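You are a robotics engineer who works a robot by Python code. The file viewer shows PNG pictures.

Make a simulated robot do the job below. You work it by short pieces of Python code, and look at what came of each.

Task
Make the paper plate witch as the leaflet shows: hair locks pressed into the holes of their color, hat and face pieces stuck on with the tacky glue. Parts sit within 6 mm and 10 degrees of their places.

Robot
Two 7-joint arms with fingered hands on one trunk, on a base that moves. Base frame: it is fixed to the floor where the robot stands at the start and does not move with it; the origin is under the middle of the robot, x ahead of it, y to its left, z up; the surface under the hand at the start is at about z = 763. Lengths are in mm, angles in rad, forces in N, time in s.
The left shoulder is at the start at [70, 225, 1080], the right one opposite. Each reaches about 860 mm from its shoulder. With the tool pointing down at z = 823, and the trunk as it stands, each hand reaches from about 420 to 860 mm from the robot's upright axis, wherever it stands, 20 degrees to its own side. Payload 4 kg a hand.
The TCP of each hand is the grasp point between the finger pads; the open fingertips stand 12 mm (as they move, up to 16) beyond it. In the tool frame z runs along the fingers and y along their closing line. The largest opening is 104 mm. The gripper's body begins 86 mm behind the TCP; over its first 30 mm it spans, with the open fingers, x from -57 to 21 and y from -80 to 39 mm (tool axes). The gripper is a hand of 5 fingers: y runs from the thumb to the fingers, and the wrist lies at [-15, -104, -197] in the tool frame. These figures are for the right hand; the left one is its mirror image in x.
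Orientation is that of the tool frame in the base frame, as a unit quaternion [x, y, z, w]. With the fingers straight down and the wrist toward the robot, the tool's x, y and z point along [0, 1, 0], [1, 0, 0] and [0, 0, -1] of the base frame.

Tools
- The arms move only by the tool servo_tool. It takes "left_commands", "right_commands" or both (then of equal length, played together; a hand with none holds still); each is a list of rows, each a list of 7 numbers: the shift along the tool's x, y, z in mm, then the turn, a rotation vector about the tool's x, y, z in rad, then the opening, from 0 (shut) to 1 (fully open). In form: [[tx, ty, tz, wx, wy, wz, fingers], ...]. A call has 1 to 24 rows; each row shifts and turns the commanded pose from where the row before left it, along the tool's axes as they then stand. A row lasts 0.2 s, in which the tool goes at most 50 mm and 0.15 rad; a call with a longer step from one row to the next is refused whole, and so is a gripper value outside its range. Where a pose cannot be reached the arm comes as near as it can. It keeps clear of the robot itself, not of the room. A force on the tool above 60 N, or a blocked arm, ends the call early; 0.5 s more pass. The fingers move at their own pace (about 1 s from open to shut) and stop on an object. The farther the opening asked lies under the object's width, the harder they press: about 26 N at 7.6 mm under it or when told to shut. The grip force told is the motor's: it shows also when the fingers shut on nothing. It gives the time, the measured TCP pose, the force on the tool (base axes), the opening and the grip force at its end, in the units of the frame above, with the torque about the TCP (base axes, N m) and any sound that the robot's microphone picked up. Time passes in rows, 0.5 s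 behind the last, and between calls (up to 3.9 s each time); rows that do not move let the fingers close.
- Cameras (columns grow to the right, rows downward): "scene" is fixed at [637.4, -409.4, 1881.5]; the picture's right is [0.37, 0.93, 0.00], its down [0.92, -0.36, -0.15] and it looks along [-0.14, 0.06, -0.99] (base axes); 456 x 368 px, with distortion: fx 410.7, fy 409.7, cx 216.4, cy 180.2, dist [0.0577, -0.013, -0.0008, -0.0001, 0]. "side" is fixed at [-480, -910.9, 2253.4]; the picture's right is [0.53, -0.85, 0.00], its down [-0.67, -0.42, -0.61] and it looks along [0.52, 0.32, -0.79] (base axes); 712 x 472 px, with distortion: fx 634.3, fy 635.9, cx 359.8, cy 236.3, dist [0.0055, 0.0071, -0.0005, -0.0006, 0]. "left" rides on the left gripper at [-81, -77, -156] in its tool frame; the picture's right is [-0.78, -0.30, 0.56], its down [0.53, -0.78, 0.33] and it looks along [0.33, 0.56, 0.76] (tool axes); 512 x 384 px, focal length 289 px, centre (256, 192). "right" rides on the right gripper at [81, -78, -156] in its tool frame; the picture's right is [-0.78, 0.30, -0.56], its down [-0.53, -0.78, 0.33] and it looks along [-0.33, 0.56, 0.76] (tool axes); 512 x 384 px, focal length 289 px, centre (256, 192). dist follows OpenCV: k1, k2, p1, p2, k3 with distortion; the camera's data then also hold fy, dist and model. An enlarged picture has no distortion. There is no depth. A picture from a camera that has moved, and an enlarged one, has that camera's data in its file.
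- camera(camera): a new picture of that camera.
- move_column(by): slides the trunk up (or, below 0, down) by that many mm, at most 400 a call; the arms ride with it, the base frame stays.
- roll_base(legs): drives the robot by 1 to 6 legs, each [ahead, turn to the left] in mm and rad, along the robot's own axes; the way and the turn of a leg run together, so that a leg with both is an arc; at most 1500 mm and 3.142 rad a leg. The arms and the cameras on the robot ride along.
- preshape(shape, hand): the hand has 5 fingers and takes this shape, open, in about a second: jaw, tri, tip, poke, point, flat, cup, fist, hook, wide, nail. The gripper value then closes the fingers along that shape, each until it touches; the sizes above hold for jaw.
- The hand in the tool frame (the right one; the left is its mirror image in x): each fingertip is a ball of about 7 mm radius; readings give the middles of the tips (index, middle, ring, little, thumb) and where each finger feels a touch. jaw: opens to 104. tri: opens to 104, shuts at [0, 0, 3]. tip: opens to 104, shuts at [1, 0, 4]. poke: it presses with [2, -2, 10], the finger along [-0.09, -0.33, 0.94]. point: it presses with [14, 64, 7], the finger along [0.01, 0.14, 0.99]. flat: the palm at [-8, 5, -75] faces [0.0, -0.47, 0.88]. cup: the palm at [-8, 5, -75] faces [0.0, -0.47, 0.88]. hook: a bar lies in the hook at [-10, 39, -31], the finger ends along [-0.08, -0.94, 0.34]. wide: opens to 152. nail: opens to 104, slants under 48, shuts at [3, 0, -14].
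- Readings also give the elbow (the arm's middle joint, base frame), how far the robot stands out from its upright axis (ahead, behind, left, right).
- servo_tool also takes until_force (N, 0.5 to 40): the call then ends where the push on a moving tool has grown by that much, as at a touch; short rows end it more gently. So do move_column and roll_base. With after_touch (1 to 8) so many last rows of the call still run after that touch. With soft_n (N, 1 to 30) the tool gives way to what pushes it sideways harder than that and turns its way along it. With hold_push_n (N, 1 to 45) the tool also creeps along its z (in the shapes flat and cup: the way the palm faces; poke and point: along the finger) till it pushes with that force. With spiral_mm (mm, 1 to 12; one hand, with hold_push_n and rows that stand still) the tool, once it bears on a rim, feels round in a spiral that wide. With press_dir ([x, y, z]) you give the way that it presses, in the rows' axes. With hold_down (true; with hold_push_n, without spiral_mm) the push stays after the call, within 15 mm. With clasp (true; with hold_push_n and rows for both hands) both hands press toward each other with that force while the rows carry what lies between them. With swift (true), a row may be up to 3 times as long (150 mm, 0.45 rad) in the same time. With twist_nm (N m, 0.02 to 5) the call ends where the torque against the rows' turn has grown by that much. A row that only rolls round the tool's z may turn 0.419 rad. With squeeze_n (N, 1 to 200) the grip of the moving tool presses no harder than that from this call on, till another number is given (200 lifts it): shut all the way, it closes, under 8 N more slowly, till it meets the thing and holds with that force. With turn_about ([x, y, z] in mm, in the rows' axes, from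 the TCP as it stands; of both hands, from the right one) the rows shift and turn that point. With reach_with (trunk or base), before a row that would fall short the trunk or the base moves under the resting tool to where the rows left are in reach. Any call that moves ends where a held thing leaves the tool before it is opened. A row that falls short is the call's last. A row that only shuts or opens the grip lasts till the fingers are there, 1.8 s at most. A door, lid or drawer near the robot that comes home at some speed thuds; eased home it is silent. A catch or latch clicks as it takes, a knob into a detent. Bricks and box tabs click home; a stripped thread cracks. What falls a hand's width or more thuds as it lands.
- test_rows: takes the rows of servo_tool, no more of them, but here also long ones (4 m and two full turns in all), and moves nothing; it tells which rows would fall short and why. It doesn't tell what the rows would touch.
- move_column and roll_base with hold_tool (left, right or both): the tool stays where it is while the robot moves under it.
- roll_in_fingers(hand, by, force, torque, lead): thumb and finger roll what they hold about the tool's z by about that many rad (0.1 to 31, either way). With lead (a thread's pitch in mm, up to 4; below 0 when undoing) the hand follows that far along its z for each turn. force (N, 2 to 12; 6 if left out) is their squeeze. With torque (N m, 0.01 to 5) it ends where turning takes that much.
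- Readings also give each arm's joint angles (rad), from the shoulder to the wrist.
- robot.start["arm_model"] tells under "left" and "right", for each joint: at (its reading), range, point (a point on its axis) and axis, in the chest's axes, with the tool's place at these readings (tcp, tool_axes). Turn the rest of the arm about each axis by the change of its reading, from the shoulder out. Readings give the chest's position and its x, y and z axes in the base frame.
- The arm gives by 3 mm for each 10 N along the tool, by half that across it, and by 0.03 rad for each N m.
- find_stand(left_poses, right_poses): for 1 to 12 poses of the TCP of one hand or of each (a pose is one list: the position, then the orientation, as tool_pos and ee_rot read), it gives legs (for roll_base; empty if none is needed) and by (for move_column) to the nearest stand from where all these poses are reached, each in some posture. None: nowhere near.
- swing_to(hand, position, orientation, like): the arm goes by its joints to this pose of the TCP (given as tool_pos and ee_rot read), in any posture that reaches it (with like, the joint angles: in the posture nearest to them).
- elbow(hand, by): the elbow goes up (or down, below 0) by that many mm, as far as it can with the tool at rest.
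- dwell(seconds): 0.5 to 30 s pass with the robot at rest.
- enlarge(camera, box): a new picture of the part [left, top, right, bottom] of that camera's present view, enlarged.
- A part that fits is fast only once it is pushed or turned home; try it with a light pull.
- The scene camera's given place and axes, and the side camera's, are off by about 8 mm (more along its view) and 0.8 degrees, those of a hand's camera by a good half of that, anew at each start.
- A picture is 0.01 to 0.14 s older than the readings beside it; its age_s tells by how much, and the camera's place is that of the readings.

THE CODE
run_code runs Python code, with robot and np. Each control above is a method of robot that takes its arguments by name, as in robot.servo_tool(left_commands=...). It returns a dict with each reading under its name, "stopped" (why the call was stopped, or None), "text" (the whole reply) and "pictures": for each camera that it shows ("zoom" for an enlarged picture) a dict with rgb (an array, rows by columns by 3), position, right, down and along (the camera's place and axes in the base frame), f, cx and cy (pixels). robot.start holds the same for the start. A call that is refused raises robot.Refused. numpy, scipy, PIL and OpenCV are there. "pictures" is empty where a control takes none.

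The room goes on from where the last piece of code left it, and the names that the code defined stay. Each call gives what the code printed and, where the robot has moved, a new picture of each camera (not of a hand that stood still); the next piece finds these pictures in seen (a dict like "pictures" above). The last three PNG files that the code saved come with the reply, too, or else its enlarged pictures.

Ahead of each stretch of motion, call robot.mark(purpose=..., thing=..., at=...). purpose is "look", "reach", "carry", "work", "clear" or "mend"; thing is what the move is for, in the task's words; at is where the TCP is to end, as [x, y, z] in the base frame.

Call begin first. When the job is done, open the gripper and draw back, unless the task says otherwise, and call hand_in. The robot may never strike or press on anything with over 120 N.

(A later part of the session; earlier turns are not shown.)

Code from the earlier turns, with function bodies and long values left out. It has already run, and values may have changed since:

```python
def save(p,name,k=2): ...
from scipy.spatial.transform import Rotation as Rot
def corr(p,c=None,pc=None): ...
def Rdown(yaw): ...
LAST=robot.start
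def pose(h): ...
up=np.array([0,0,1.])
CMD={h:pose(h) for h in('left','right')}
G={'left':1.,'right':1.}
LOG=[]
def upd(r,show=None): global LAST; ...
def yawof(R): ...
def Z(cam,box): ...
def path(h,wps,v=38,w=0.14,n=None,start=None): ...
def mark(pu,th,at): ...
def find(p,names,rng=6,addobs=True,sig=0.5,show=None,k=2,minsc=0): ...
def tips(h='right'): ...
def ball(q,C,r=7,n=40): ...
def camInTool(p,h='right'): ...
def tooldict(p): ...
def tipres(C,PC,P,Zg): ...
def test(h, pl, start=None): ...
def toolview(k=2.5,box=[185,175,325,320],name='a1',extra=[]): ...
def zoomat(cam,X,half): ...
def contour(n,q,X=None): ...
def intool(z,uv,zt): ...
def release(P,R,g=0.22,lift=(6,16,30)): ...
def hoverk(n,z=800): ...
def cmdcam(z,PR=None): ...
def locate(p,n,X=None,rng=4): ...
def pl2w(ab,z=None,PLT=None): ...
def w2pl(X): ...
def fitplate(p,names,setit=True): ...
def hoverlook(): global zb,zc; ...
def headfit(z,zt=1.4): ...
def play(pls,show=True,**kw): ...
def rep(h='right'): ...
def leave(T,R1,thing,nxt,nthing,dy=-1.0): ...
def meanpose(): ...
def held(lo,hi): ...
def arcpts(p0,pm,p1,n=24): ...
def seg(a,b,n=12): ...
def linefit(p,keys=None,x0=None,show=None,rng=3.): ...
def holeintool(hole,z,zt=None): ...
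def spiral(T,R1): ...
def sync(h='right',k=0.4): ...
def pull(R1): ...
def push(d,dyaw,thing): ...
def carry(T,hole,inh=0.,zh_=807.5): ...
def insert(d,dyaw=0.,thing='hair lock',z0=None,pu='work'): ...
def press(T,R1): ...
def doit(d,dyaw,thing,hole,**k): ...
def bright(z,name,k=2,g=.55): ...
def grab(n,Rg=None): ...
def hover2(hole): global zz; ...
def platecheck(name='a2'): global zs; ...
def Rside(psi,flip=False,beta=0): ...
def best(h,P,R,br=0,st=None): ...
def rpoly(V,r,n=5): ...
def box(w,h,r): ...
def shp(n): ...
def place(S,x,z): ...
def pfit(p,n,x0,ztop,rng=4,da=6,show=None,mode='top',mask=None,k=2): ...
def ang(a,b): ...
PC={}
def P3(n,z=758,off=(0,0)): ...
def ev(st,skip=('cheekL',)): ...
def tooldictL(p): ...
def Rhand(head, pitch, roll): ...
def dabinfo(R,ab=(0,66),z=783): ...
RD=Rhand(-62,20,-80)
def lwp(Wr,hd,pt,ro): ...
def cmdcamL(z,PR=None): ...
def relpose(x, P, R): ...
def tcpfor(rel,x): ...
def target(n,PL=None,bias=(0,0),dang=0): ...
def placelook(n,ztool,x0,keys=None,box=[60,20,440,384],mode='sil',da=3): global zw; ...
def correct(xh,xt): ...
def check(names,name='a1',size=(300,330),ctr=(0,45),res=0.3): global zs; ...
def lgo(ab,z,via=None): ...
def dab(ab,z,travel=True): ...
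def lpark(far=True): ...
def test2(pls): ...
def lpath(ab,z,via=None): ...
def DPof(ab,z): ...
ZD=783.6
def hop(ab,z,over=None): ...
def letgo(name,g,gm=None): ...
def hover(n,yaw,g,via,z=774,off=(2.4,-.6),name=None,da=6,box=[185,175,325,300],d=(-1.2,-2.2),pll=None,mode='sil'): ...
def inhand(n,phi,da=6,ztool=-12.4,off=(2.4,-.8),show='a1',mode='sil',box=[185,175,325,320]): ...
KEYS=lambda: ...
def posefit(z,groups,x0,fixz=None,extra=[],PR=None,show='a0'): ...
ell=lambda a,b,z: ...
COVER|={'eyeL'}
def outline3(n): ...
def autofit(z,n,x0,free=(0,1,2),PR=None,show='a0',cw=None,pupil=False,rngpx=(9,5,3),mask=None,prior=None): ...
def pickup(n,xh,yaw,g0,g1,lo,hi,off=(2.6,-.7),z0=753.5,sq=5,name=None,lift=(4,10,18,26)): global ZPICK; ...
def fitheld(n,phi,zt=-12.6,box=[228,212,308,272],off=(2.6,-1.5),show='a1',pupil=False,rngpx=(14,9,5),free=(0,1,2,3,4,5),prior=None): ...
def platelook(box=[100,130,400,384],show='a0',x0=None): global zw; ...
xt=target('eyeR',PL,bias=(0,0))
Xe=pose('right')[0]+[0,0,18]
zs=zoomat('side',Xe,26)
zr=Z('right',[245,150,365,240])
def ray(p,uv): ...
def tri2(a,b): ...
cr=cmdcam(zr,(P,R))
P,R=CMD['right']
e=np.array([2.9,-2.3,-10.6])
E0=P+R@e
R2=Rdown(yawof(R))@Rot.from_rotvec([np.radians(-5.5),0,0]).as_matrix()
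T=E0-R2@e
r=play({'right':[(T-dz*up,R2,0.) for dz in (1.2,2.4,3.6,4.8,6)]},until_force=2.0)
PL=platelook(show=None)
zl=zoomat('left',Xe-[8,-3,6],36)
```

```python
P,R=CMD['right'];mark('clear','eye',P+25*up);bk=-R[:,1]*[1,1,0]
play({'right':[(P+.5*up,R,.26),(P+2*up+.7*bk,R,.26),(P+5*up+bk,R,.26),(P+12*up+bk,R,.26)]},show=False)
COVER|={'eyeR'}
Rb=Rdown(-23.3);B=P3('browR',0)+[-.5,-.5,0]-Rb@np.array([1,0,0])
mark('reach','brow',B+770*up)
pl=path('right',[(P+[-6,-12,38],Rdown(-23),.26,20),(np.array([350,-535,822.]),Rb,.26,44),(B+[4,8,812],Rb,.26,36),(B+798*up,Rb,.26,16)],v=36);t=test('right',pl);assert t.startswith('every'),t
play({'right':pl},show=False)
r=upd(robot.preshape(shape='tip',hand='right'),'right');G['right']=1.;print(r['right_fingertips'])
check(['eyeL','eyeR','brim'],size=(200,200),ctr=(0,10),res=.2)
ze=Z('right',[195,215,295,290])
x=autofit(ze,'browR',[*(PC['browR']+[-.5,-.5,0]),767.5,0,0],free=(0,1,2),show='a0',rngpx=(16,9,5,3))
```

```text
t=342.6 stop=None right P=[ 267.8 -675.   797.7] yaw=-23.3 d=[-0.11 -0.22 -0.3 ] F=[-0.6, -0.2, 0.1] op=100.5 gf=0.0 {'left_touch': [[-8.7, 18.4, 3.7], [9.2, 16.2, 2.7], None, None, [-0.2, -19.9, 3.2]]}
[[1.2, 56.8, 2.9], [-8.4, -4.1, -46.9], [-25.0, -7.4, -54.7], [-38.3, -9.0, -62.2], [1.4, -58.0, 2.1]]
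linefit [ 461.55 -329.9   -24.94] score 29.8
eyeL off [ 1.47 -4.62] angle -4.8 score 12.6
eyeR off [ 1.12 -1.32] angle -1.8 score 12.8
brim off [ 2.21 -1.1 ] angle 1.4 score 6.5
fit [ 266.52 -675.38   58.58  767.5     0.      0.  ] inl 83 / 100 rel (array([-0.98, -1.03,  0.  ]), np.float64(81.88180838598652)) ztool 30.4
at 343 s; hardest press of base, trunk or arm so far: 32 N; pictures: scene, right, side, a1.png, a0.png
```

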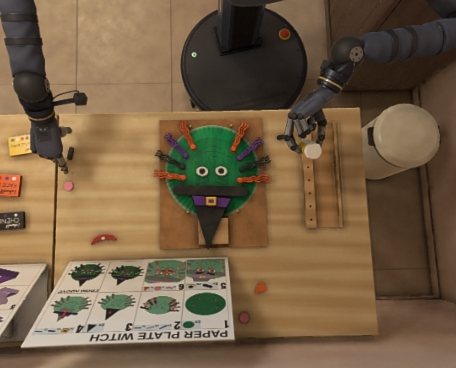

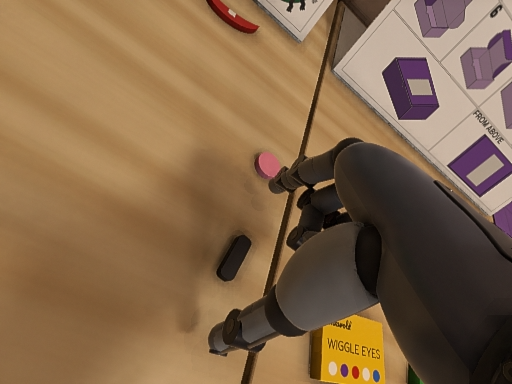

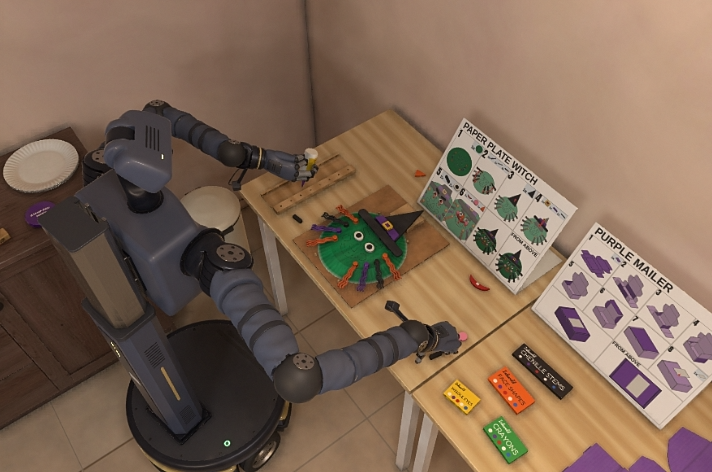

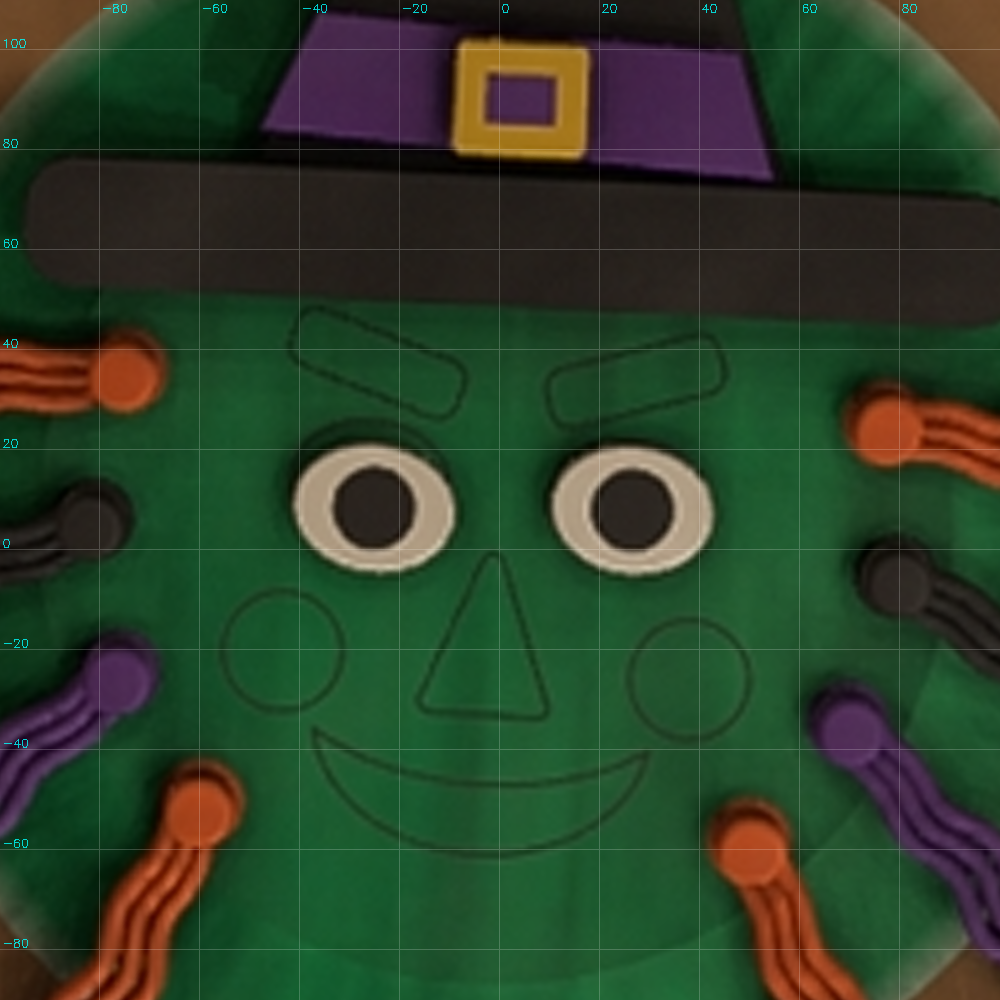

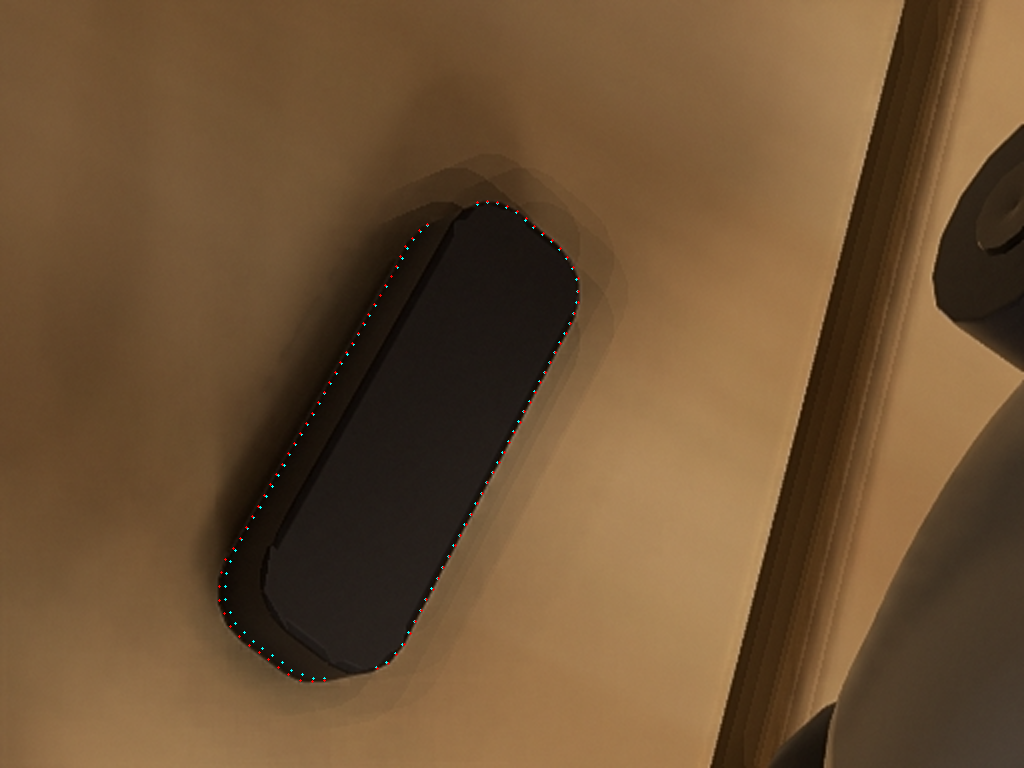

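```python
Rb=Rdown(-23.4);P,_=meanpose();T=(np.r_[x[:2],0]-Rb@np.array([1.3,-1.3,0])+CMD['right'][0]-P)*[1,1,0]
play({'right':[(T+z*up,Rb,g) for z,g in ((794,.75),(788,.5),(782,.44),(777,.44))]},show=False)
r=play({'right':[(T+z*up,Rb,.44) for z in (774,772,770.5,769,767.5,766,764.5)]},until_force=3);print(r['right_fingertips'])
ze=Z('right',[205,205,305,280]);P,R=meanpose();cw=cmdcam(ze,(P,R))
x=autofit(ze,'browR',[*x[:3],P[2]-3.,0,0],free=(0,1,2),show='a0',rngpx=(16,9,5,3))
toolview(2,[185,175,325,320],'a1')
```

```text
t=345.3 stop=stopped in row 4 (ri right P=[ 268.  -676.8  773. ] yaw=-23.3 d=[0.75 0.18 0.  ] F=[0.2, 0.6, 0.3] op=46.0 gf=0.1 {'left_touch': [[-9.5, 17.4, 3.8], [9.6, 17.3, 3.5], None, None, [0.8, -19.9, 3.2]], 'right_touch': [[2.5, 31.7, 12.1], None, None, None, None]}
[[-0.3, 29.8, 3.7], [-9.3, -3.7, -48.0], [-25.0, -7.4, -54.7], [-35.7, -9.1, -61.0], [-0.2, -32.0, 3.1]]
fit [ 266.63 -676.52   58.57  770.      0.      0.  ] inl 57 / 75 rel (array([-0.06, -1.06,  0.  ]), np.float64(81.96800472642286)) ztool 3.0
at 345 s; hardest press of base, trunk or arm so far: 32 N; pictures: scene, right, side, a0.png, a1.png
```

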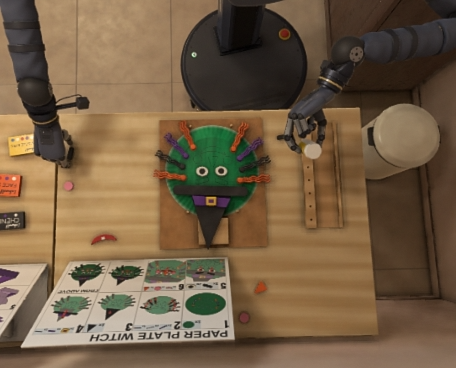

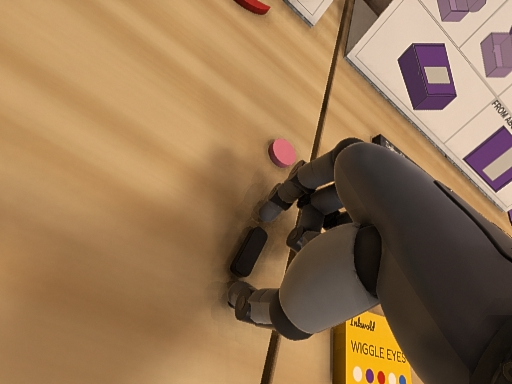

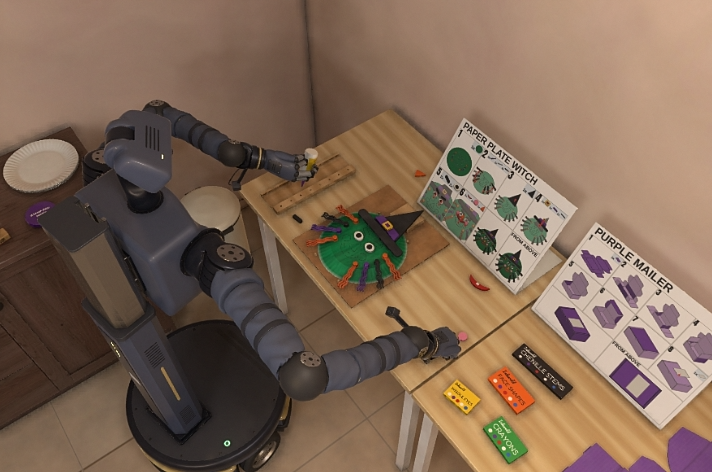

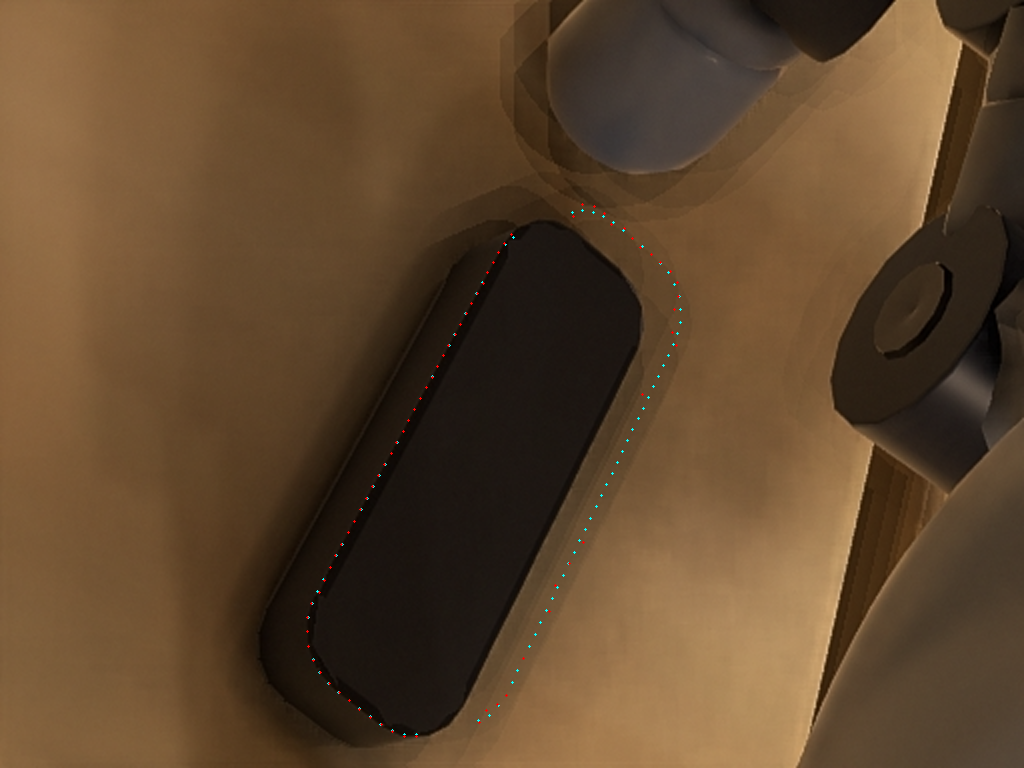

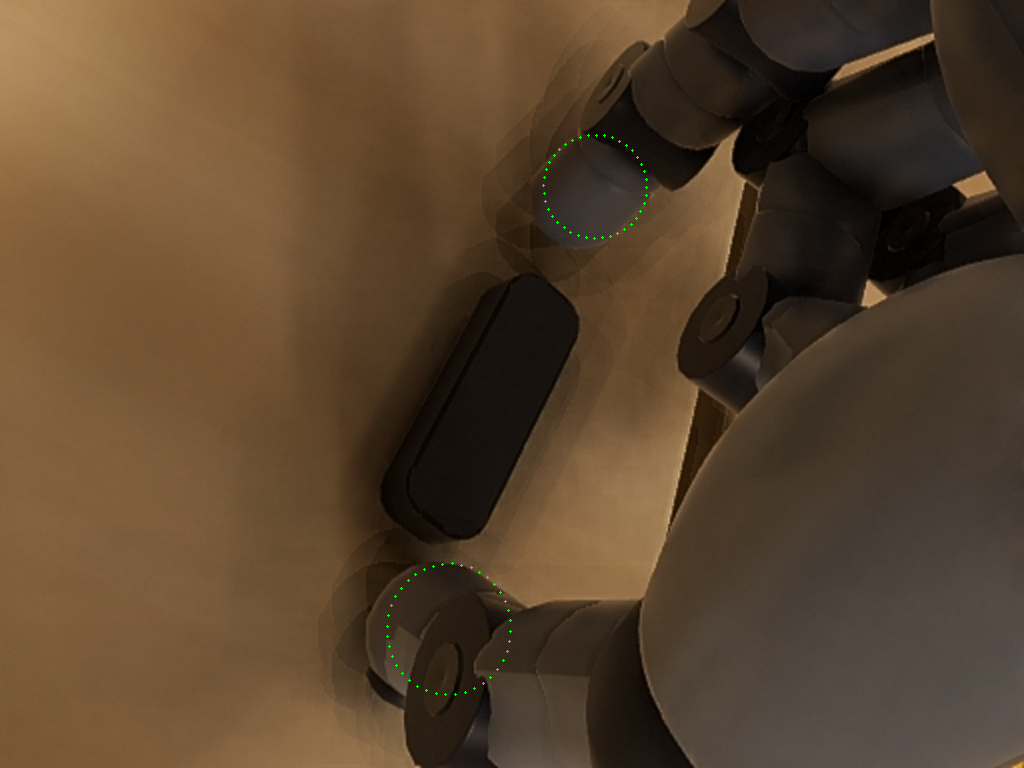

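```python
x=autofit(ze,'browR',[266.5,-675.4,58.6,767.3,0,0],free=(0,1,2),show=None,rngpx=(8,5,3))
P,R=CMD['right'];mark('carry','brow',P+25*up)
r=play({'right':[(P,R,.2)]*2},squeeze_n=5,hold_push_n=4);print(r['right_fingertips'])
if held(28,42):
    P=CMD['right'][0];r=play({'right':[(P+dz*up,R,.2) for dz in (3,8,14)]});print(r['right_fingertips'])
z=toolview(2,[205,195,315,300],'a1')
```

```text
fit [ 266.06 -674.8    58.2   767.3     0.      0.  ] inl 66 / 100 rel (array([ 1.29, -2.27,  0.  ]), np.float64(81.60334857048706)) ztool 5.7
t=346.6 stop=None right P=[ 267.8 -676.6  772.9] yaw=-23.3 d=[0.55 0.38 0.  ] F=[-0.4, -0.6, 3.3] op=32.8 gf=5.0 {'left_touch': [[-8.9, 17.7, 4.2], [9.3, 16.9, 2.7], None, None, [-0.4, -19.5, 2.9]], 'right_touch': [[0.3, 19.2, 6.6], None, None, None, [0.8, -18.8, 5.6]]}
[[-0.5, 22.5, 4.2], [-8.3, -4.2, -55.6], [-24.9, -6.2, -62.0], [-36.1, -7.9, -68.5], [-0.2, -23.5, 2.7]]
t=347.7 stop=None right P=[ 267.4 -676.5  783.5] yaw=-23.3 d=[ 0.15  0.48 -3.4 ] F=[0.2, -1.0, 0.5] op=28.5 gf=3.1 {'left_touch': [[-8.8, 18.1, 3.4], [8.5, 16.3, 2.9], None, None, [-0.8, -20.1, 3.3]], 'right_touch': [[1.1, 13.4, 3.8], None, None, None, [2.0, -22.8, 11.2]]}
[[-0.2, 18.6, 2.9], [-9.1, -2.7, -54.4], [-25.0, -5.9, -62.3], [-35.6, -7.0, -67.2], [-0.1, -19.3, 1.9]]
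at 348 s; hardest press of base, trunk or arm so far: 32 N; pictures: scene, right, side, a1.png
```

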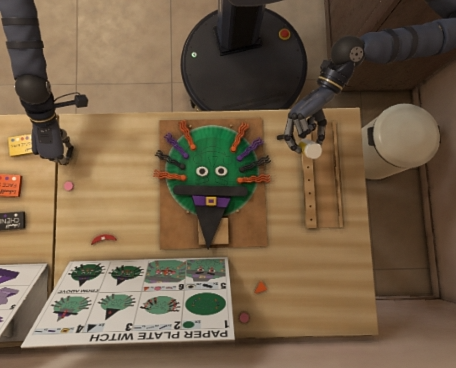

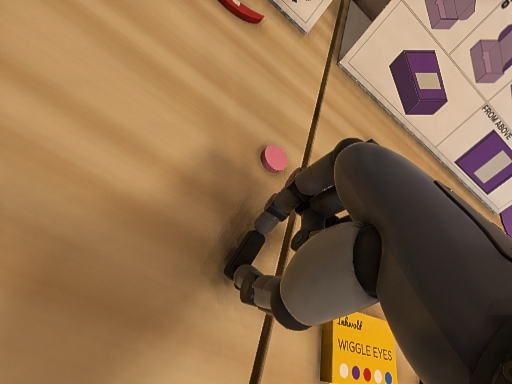

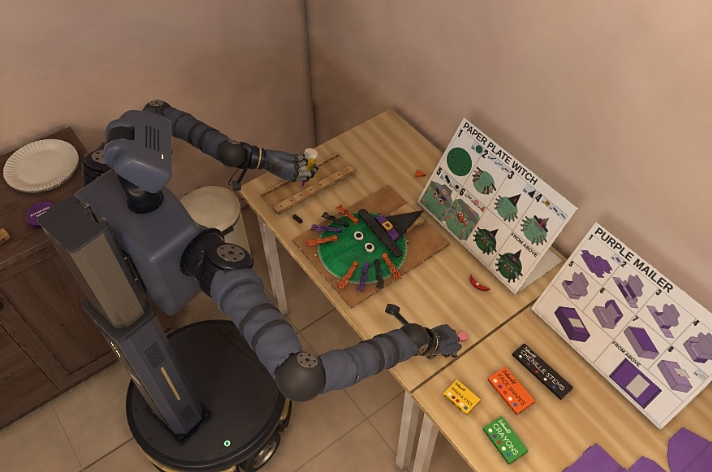

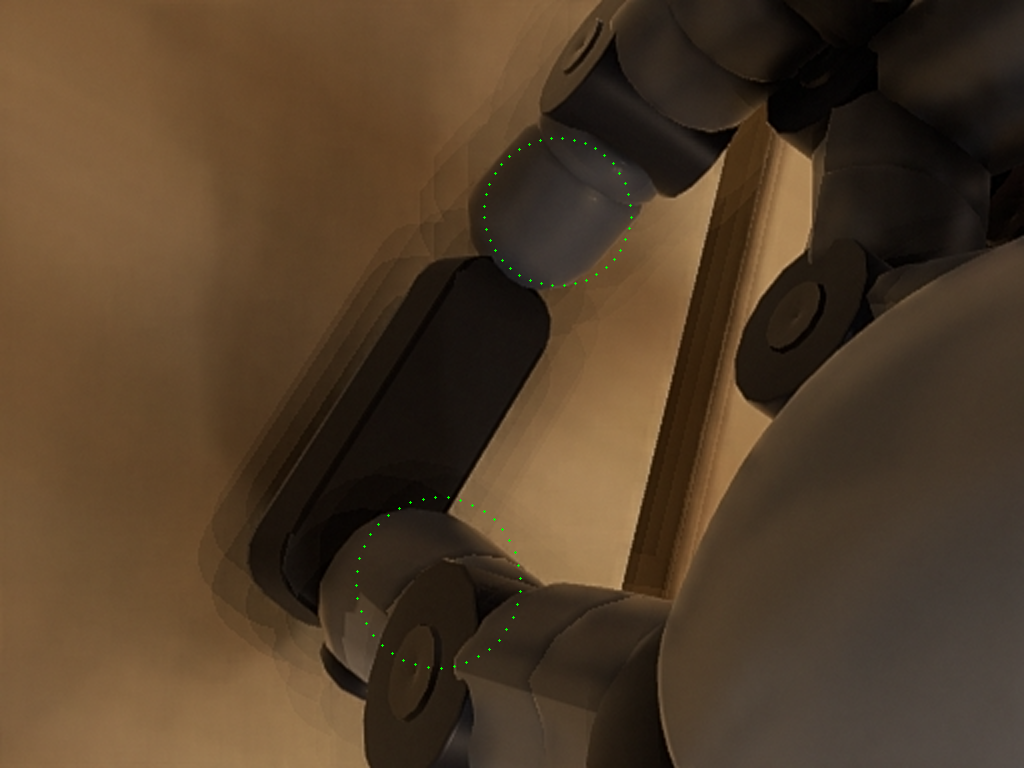

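```python
ze=Z('right',[205,210,305,285]);P,R=meanpose()
x0=[*(P+R@[1.,-5,0])[:2],56,P[2]-7.5,0,11]
for t in(11,-11):
    x0[5]=t;xb=autofit(ze,'browR',x0,free=(0,1,2,5),show='a0' if t>0 else 'a1',rngpx=(16,9,5,3))
print('left cam at dab',DPof((0,-57),ZD)+RD@[-81,-77,-156],w2pl(DPof((0,-57),ZD)+RD@[-81,-77,-156]),'wrist',DPof((0,-57),ZD)+RD@[15,-104,-197])
DB=[(26,30.5),(-26,29.7),(-12,-57.5),(12,-57.5)]
pll=lpath(DB[0],ZD);ext=[(DPof(ab,ZD)+dz*up,RD,0.) for ab in DB for dz in (12,-5)];print(test2({'left':pll+ext})[:300])
for ab in DB: print(best('left',DPof(ab,ZD),RD))
```

```text
fit [ 263.34 -673.77   63.47  777.7     0.     -3.73] inl 39 / 81 rel (array([ 1.14, -4.84,  0.  ]), np.float64(86.87095385772955)) ztool 7.5
fit [ 262.94 -674.66   54.93  777.7     0.      0.08] inl 53 / 85 rel (array([ 0.16, -4.85,  0.  ]), np.float64(78.32626352106513)) ztool 7.5
left cam at dab [ 304.39 -178.69  844.88] [ -70.83 -206.27] wrist [ 310.05 -160.37  950.99]
every row is in reach
24 [ 1.21 -0.16 -1.59  1.38  0.17 -0.69 -0.23] elbow [371.59 152.16 966.34] m 0.24
29 [ 1.2  -0.01 -1.56  1.51  0.2  -0.68 -0.28] elbow [377.29 201.87 960.77] m 0.39
30 [ 1.09  0.02 -1.56  1.8   0.06 -0.94 -0.25] elbow [362.16 210.88 926.29] m 0.42
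28 [ 1.06 -0.05 -1.55  1.74  0.05 -0.95 -0.27] elbow [357.29 187.13 921.21] m 0.35
at 348 s; hardest press of base, trunk or arm so far: 32 N; pictures: scene, side, a0.png, a1.png
```

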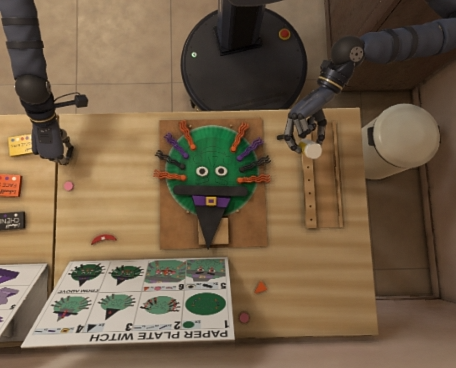

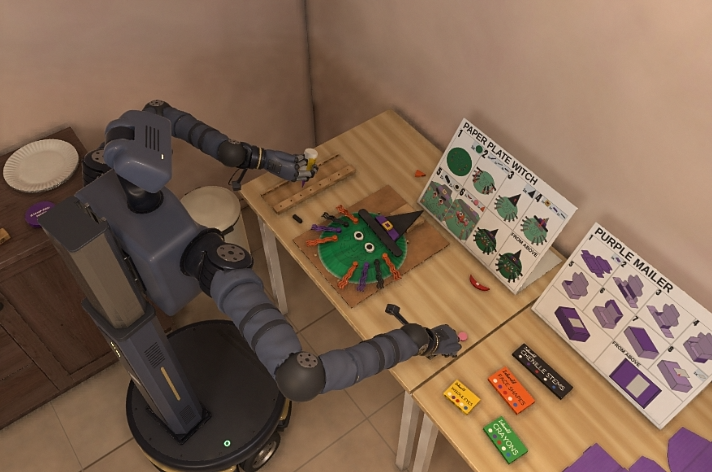

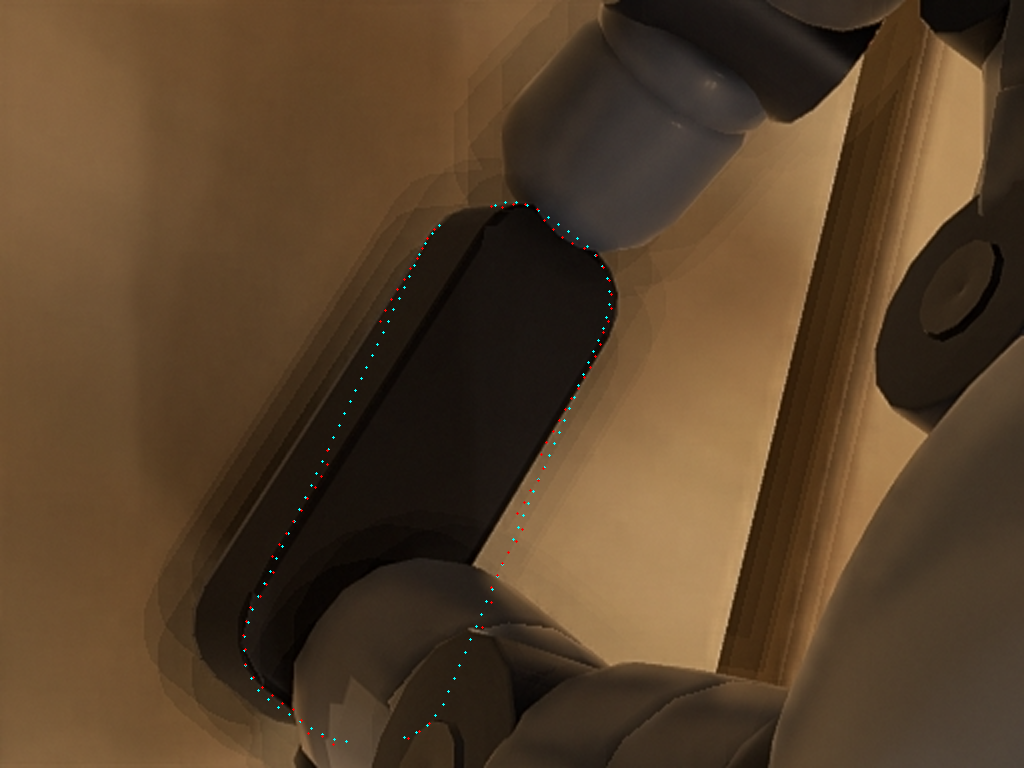

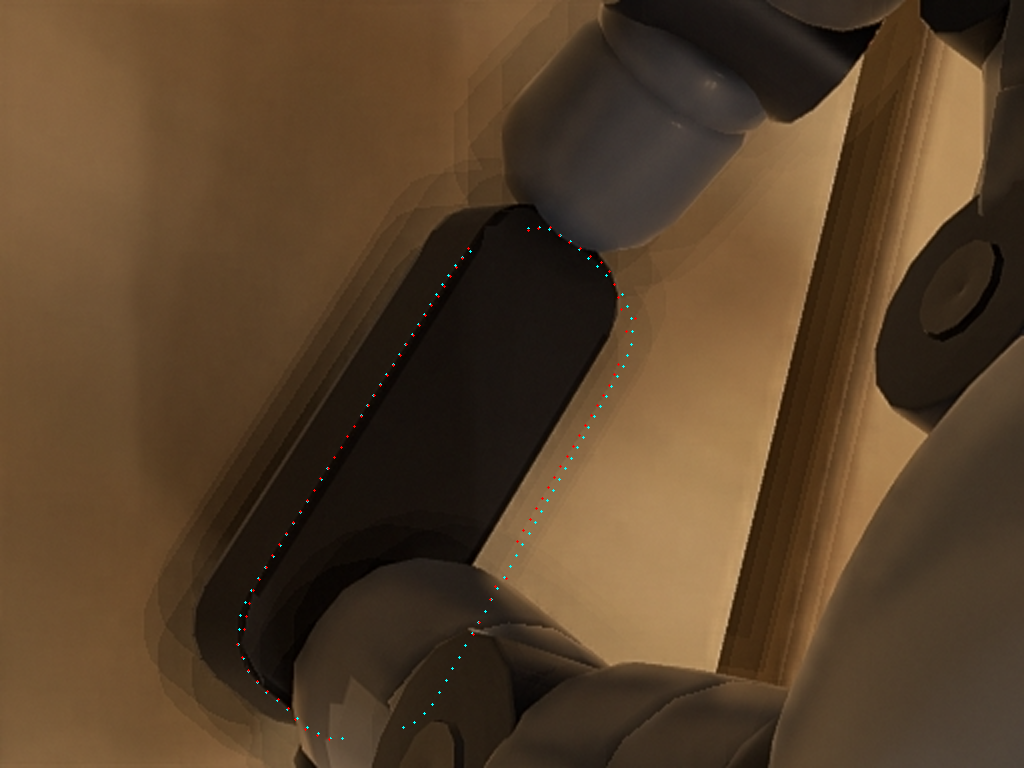

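```python
mark('carry','tacky glue',DPof(DB[0],ZD))
DP=DPof(DB[0],ZD);pll=path('left',[(DP+[-8,30,44],RD,0.),(DP+12*up,RD,0.,14)],v=40);t=test('left',pll);assert t.startswith('every'),t
play({'left':pll},show=False);sync('left',.4)
mark('work','tacky glue',DP);dab(DB[0],ZD,travel=False)
print(LAST['right_touch'] if 'right_touch' in LAST else None,LAST['right_opening'],LAST['right_grasp_force'])
def hop(ab,z,h=12):
    mark('work','tacky glue',DPof(ab,z));P=CMD['left'][0];DP=DPof(ab,z);mid=(P+DP)/2;mid[2]=DP[2]+h+3
    play({'left':path('left',[(mid,RD,0.,26),(DP+9*up,RD,0.,22)] if np.linalg.norm((P-DP)[:2])>35 else [(DP+9*up,RD,0.,22)],v=24)},show=False);dab(ab,z,travel=False)
hop(DB[1],ZD);hop(DB[2],ZD);hop(DB[3],ZD)
print(LAST.get('right_touch'),LAST['right_opening'],LAST['right_grasp_force'])
z=Z('left',[230,60,480,290]);save(z,'a0',2)
ze=Z('right',[205,210,305,285]);save(ze,'a1',2)
```

```text
dab (26, 30.5) tip z at touch 783.2 d [0.61 1.77] None [400.2, 89.6, 957.3] 32.1
[[1.4, 13.0, 5.0], None, None, None, [0.4, -21.8, 11.9]] 25.0 3.3
dab (-26, 29.7) tip z at touch 776.9 d [-0.79 -1.11] None [416.2, 137.9, 955.9] 32.1
dab (-12, -57.5) tip z at touch 782.9 d [0.68 1.8 ] None [400.6, 146.7, 928.3] 32.0
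dab (12, -57.5) tip z at touch 783.0 d [ 1.3  -0.33] None [395.0, 124.0, 928.3] 30.9
[[1.0, 13.3, 5.1], None, None, None, [0.6, -22.1, 12.0]] 22.5 3.1
at 363 s; hardest press of base, trunk or arm so far: 32 N; pictures: scene, right, left, side, a0.png, a1.png
```

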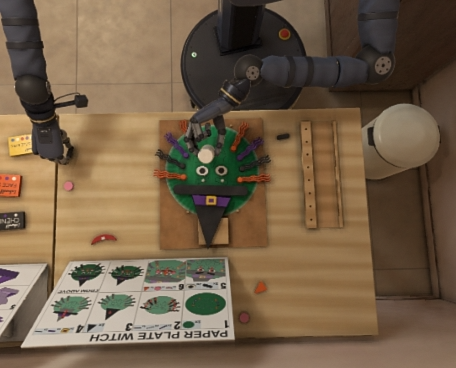

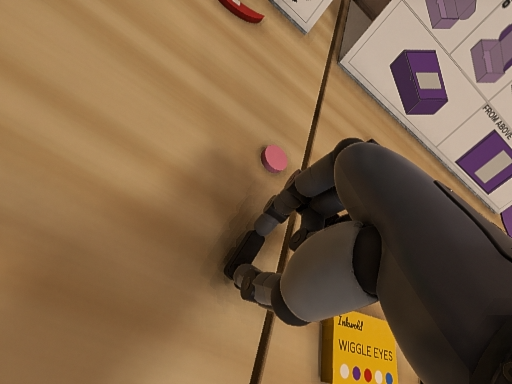

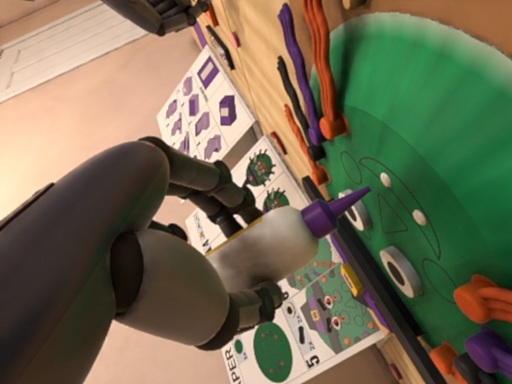

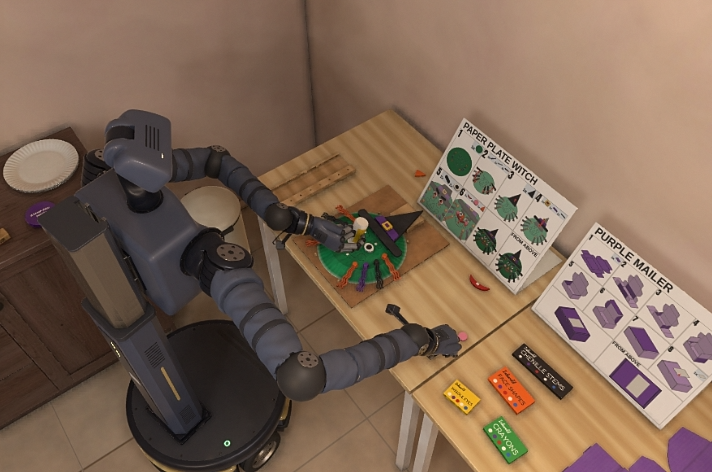

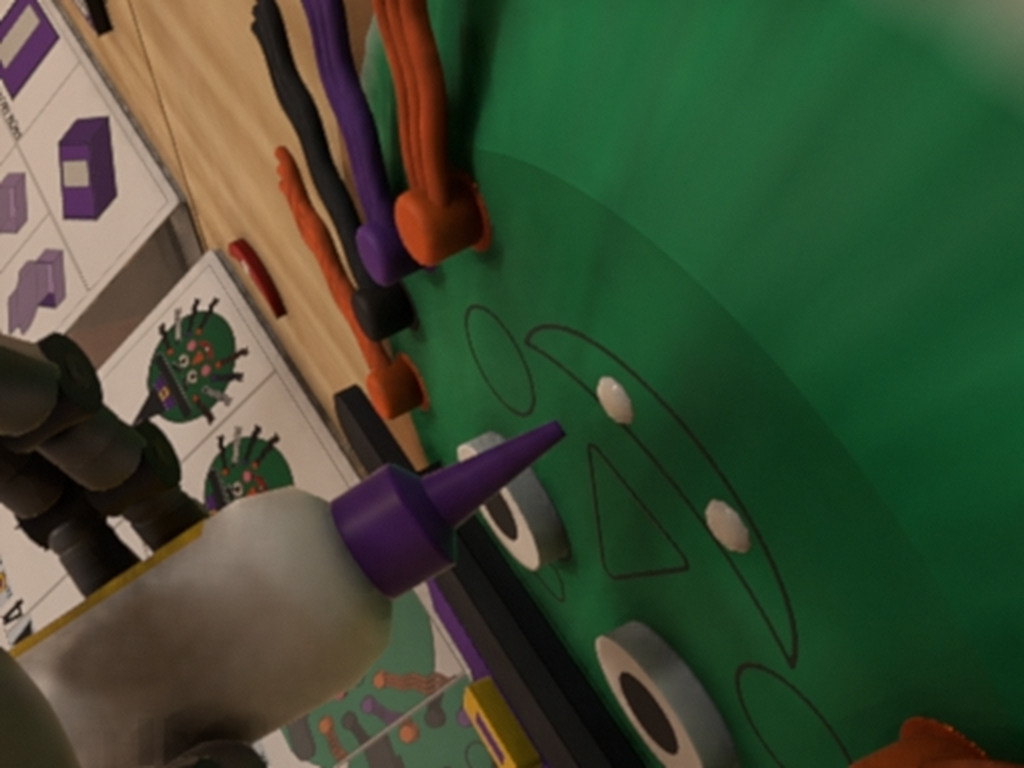

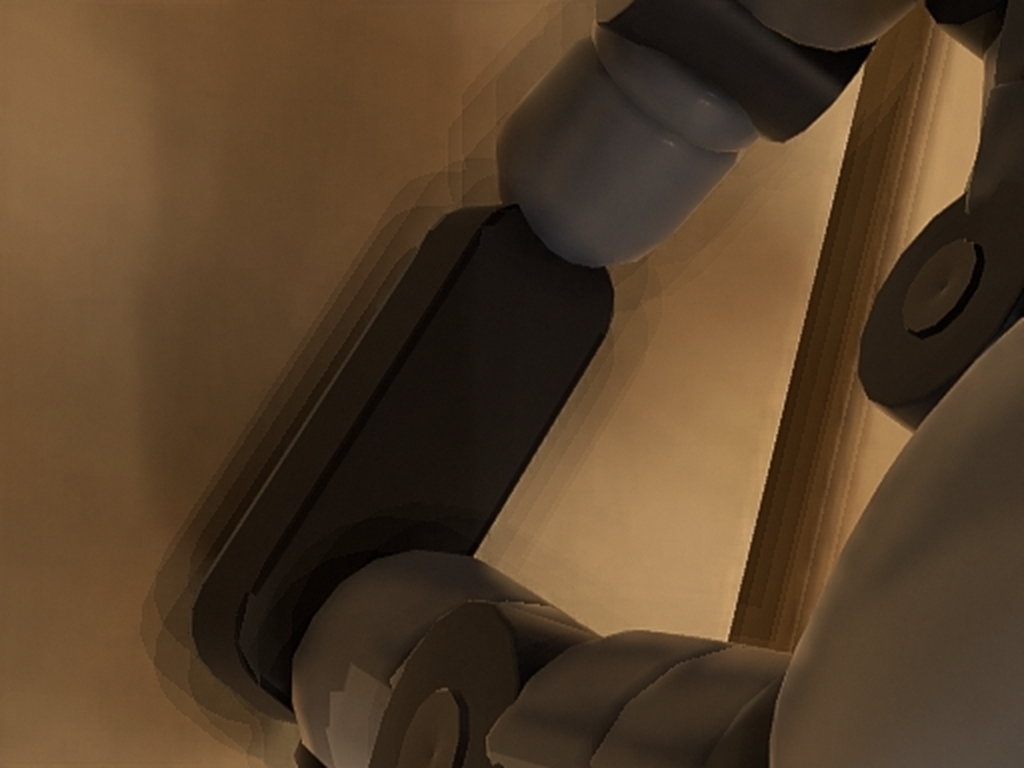

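```python
for r in LOG[-10:]:
    t=r['right_fingertips'];print(r['time'],r['right_opening'],r['right_grasp_force'],t[0],t[4],r.get('right_touch'),r['left_ft_force'],r['left_tool_pos'],(r['stopped'] or '')[:30])
zs=zoomat('scene',pl2w((0,20),786),24);save(zs,'a0',2)
zs=zoomat('side',pl2w((0,10),786),26);save(zs,'a1',1.5)
```

```text
346.6 32.8 5.0 [-0.5, 22.5, 4.2] [-0.2, -23.5, 2.7] [[0.3, 19.2, 6.6], None, None, None, [0.8, -18.8, 5.6]] [-0.2, -0.1, -0.8] [521.2, -110.2, 929.4] 
347.7 28.5 3.1 [-0.2, 18.6, 2.9] [-0.1, -19.3, 1.9] [[1.1, 13.4, 3.8], None, None, None, [2.0, -22.8, 11.2]] [0.9, 0.1, -1.4] [521.3, -110.4, 929.4] 
350.5 24.7 2.8 [-0.2, 17.1, 3.5] [-0.3, -20.1, 2.8] [[-0.3, 12.6, 5.4], None, None, None, [1.9, -21.5, 12.4]] [-0.1, -0.8, -1.0] [500.4, -382.3, 867.8] 
352.7 25.0 3.3 [-0.2, 17.1, 3.5] [-0.3, -19.2, 3.0] [[1.4, 13.0, 5.0], None, None, None, [0.4, -21.8, 11.9]] [-0.2, -0.9, 0.0] [501.3, -380.0, 866.7] 
353.6 25.0 3.0 [-0.2, 17.1, 3.5] [-0.3, -19.2, 3.0] [[1.4, 12.4, 5.5], None, None, None, [1.1, -22.1, 11.7]] [1.3, 0.8, -1.5] [522.7, -331.0, 864.6] 
355.9 25.0 2.5 [0.9, 18.5, 4.1] [0.7, -18.9, 2.7] [[1.1, 13.0, 3.4], None, None, None, [1.8, -22.0, 11.6]] [0.2, -0.2, -0.6] [521.1, -335.4, 860.4] 
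357.1 22.9 3.2 [0.0, 19.1, 4.6] [-0.1, -19.7, 3.5] [[0.6, 13.9, 5.1], None, None, None, [0.8, -21.1, 11.7]] [1.0, 0.3, -1.4] [436.2, -309.9, 865.7] 
359.5 21.0 1.7 [0.0, 17.4, 3.9] [-0.1, -19.7, 3.5] [[0.6, 13.4, 5.4], None, None, None, [1.6, -22.0, 12.4]] [0.2, 0.2, -0.8] [437.6, -308.4, 866.4] 
360.4 22.5 2.8 [0.0, 17.4, 3.9] [-0.1, -19.7, 3.5] [[0.4, 13.5, 4.7], None, None, None, [0.6, -21.5, 12.1]] [0.2, 0.1, -1.2] [427.3, -330.5, 866.6] 
362.5 22.5 3.1 [0.0, 17.4, 3.9] [-0.1, -19.7, 3.5] [[1.0, 13.3, 5.1], None, None, None, [0.6, -22.1, 12.0]] [-0.2, 0.6, -1.1] [428.1, -332.3, 866.5]
at 363 s; hardest press of base, trunk or arm so far: 32 N; pictures: a0.png, a1.png
```

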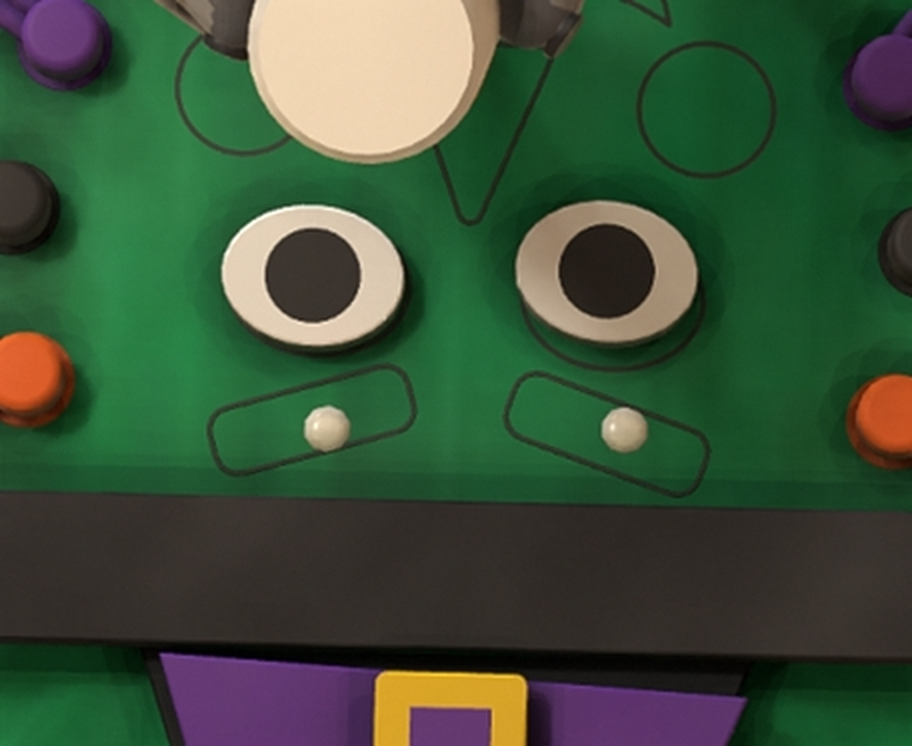

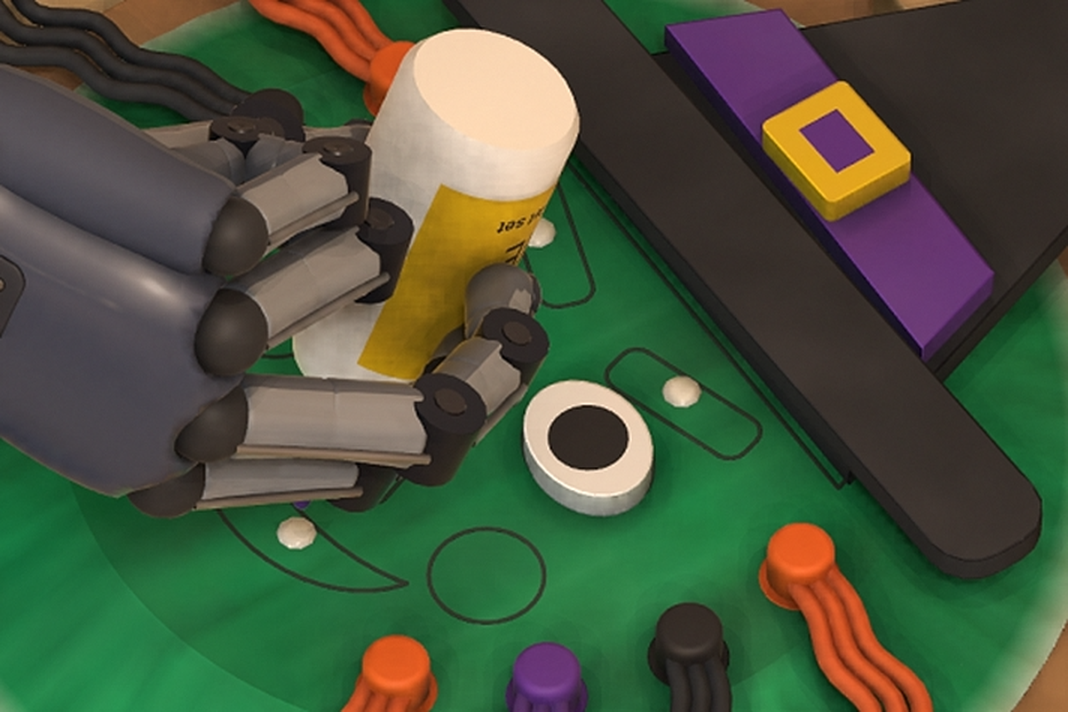

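```python
S3=outline3('browR');P,R=meanpose()
top=[(613,300),(600,343),(558,412),(518,483),(478,550),(610,280),(498,212),(481,230),(438,302),(388,378),(338,452),(288,532),(247,595),(239,632),(250,675),(280,700)]
bot=[(450,212),(424,238),(378,308),(318,408),(257,503),(200,590),(192,628),(204,670),(246,701),(283,719)]
xb=posefit(ze,[(top,lambda e:S3),(bot,lambda e:S3+[0,0,-6])],[*(P+R@[1.,-4,0])[:2],58,P[2]-8.3,0,-11],fixz=3,show='a0')
xb2=posefit(ze,[(top,lambda e:S3),(bot,lambda e:S3+[0,0,-6])],[*(P+R@[1.,-4,0])[:2],58,P[2]-8.3,0,11],fixz=3,show='a1')
_=robot.camera(camera='right')
```

```text
pose [ 263.13 -672.08   59.08  777.38    6.58  -11.18] rms 1.18 rel (array([ 2.7 , -5.74,  0.  ]), np.float64(82.48031931347256)) top z in tool 7.6
pose [ 263.13 -672.08   59.08  777.38    6.58  -11.18] rms 1.18 rel (array([ 2.7 , -5.74,  0.  ]), np.float64(82.48031917718298)) top z in tool 7.6
at 363 s; hardest press of base, trunk or arm so far: 32 N; pictures: a0.png, a1.png
```

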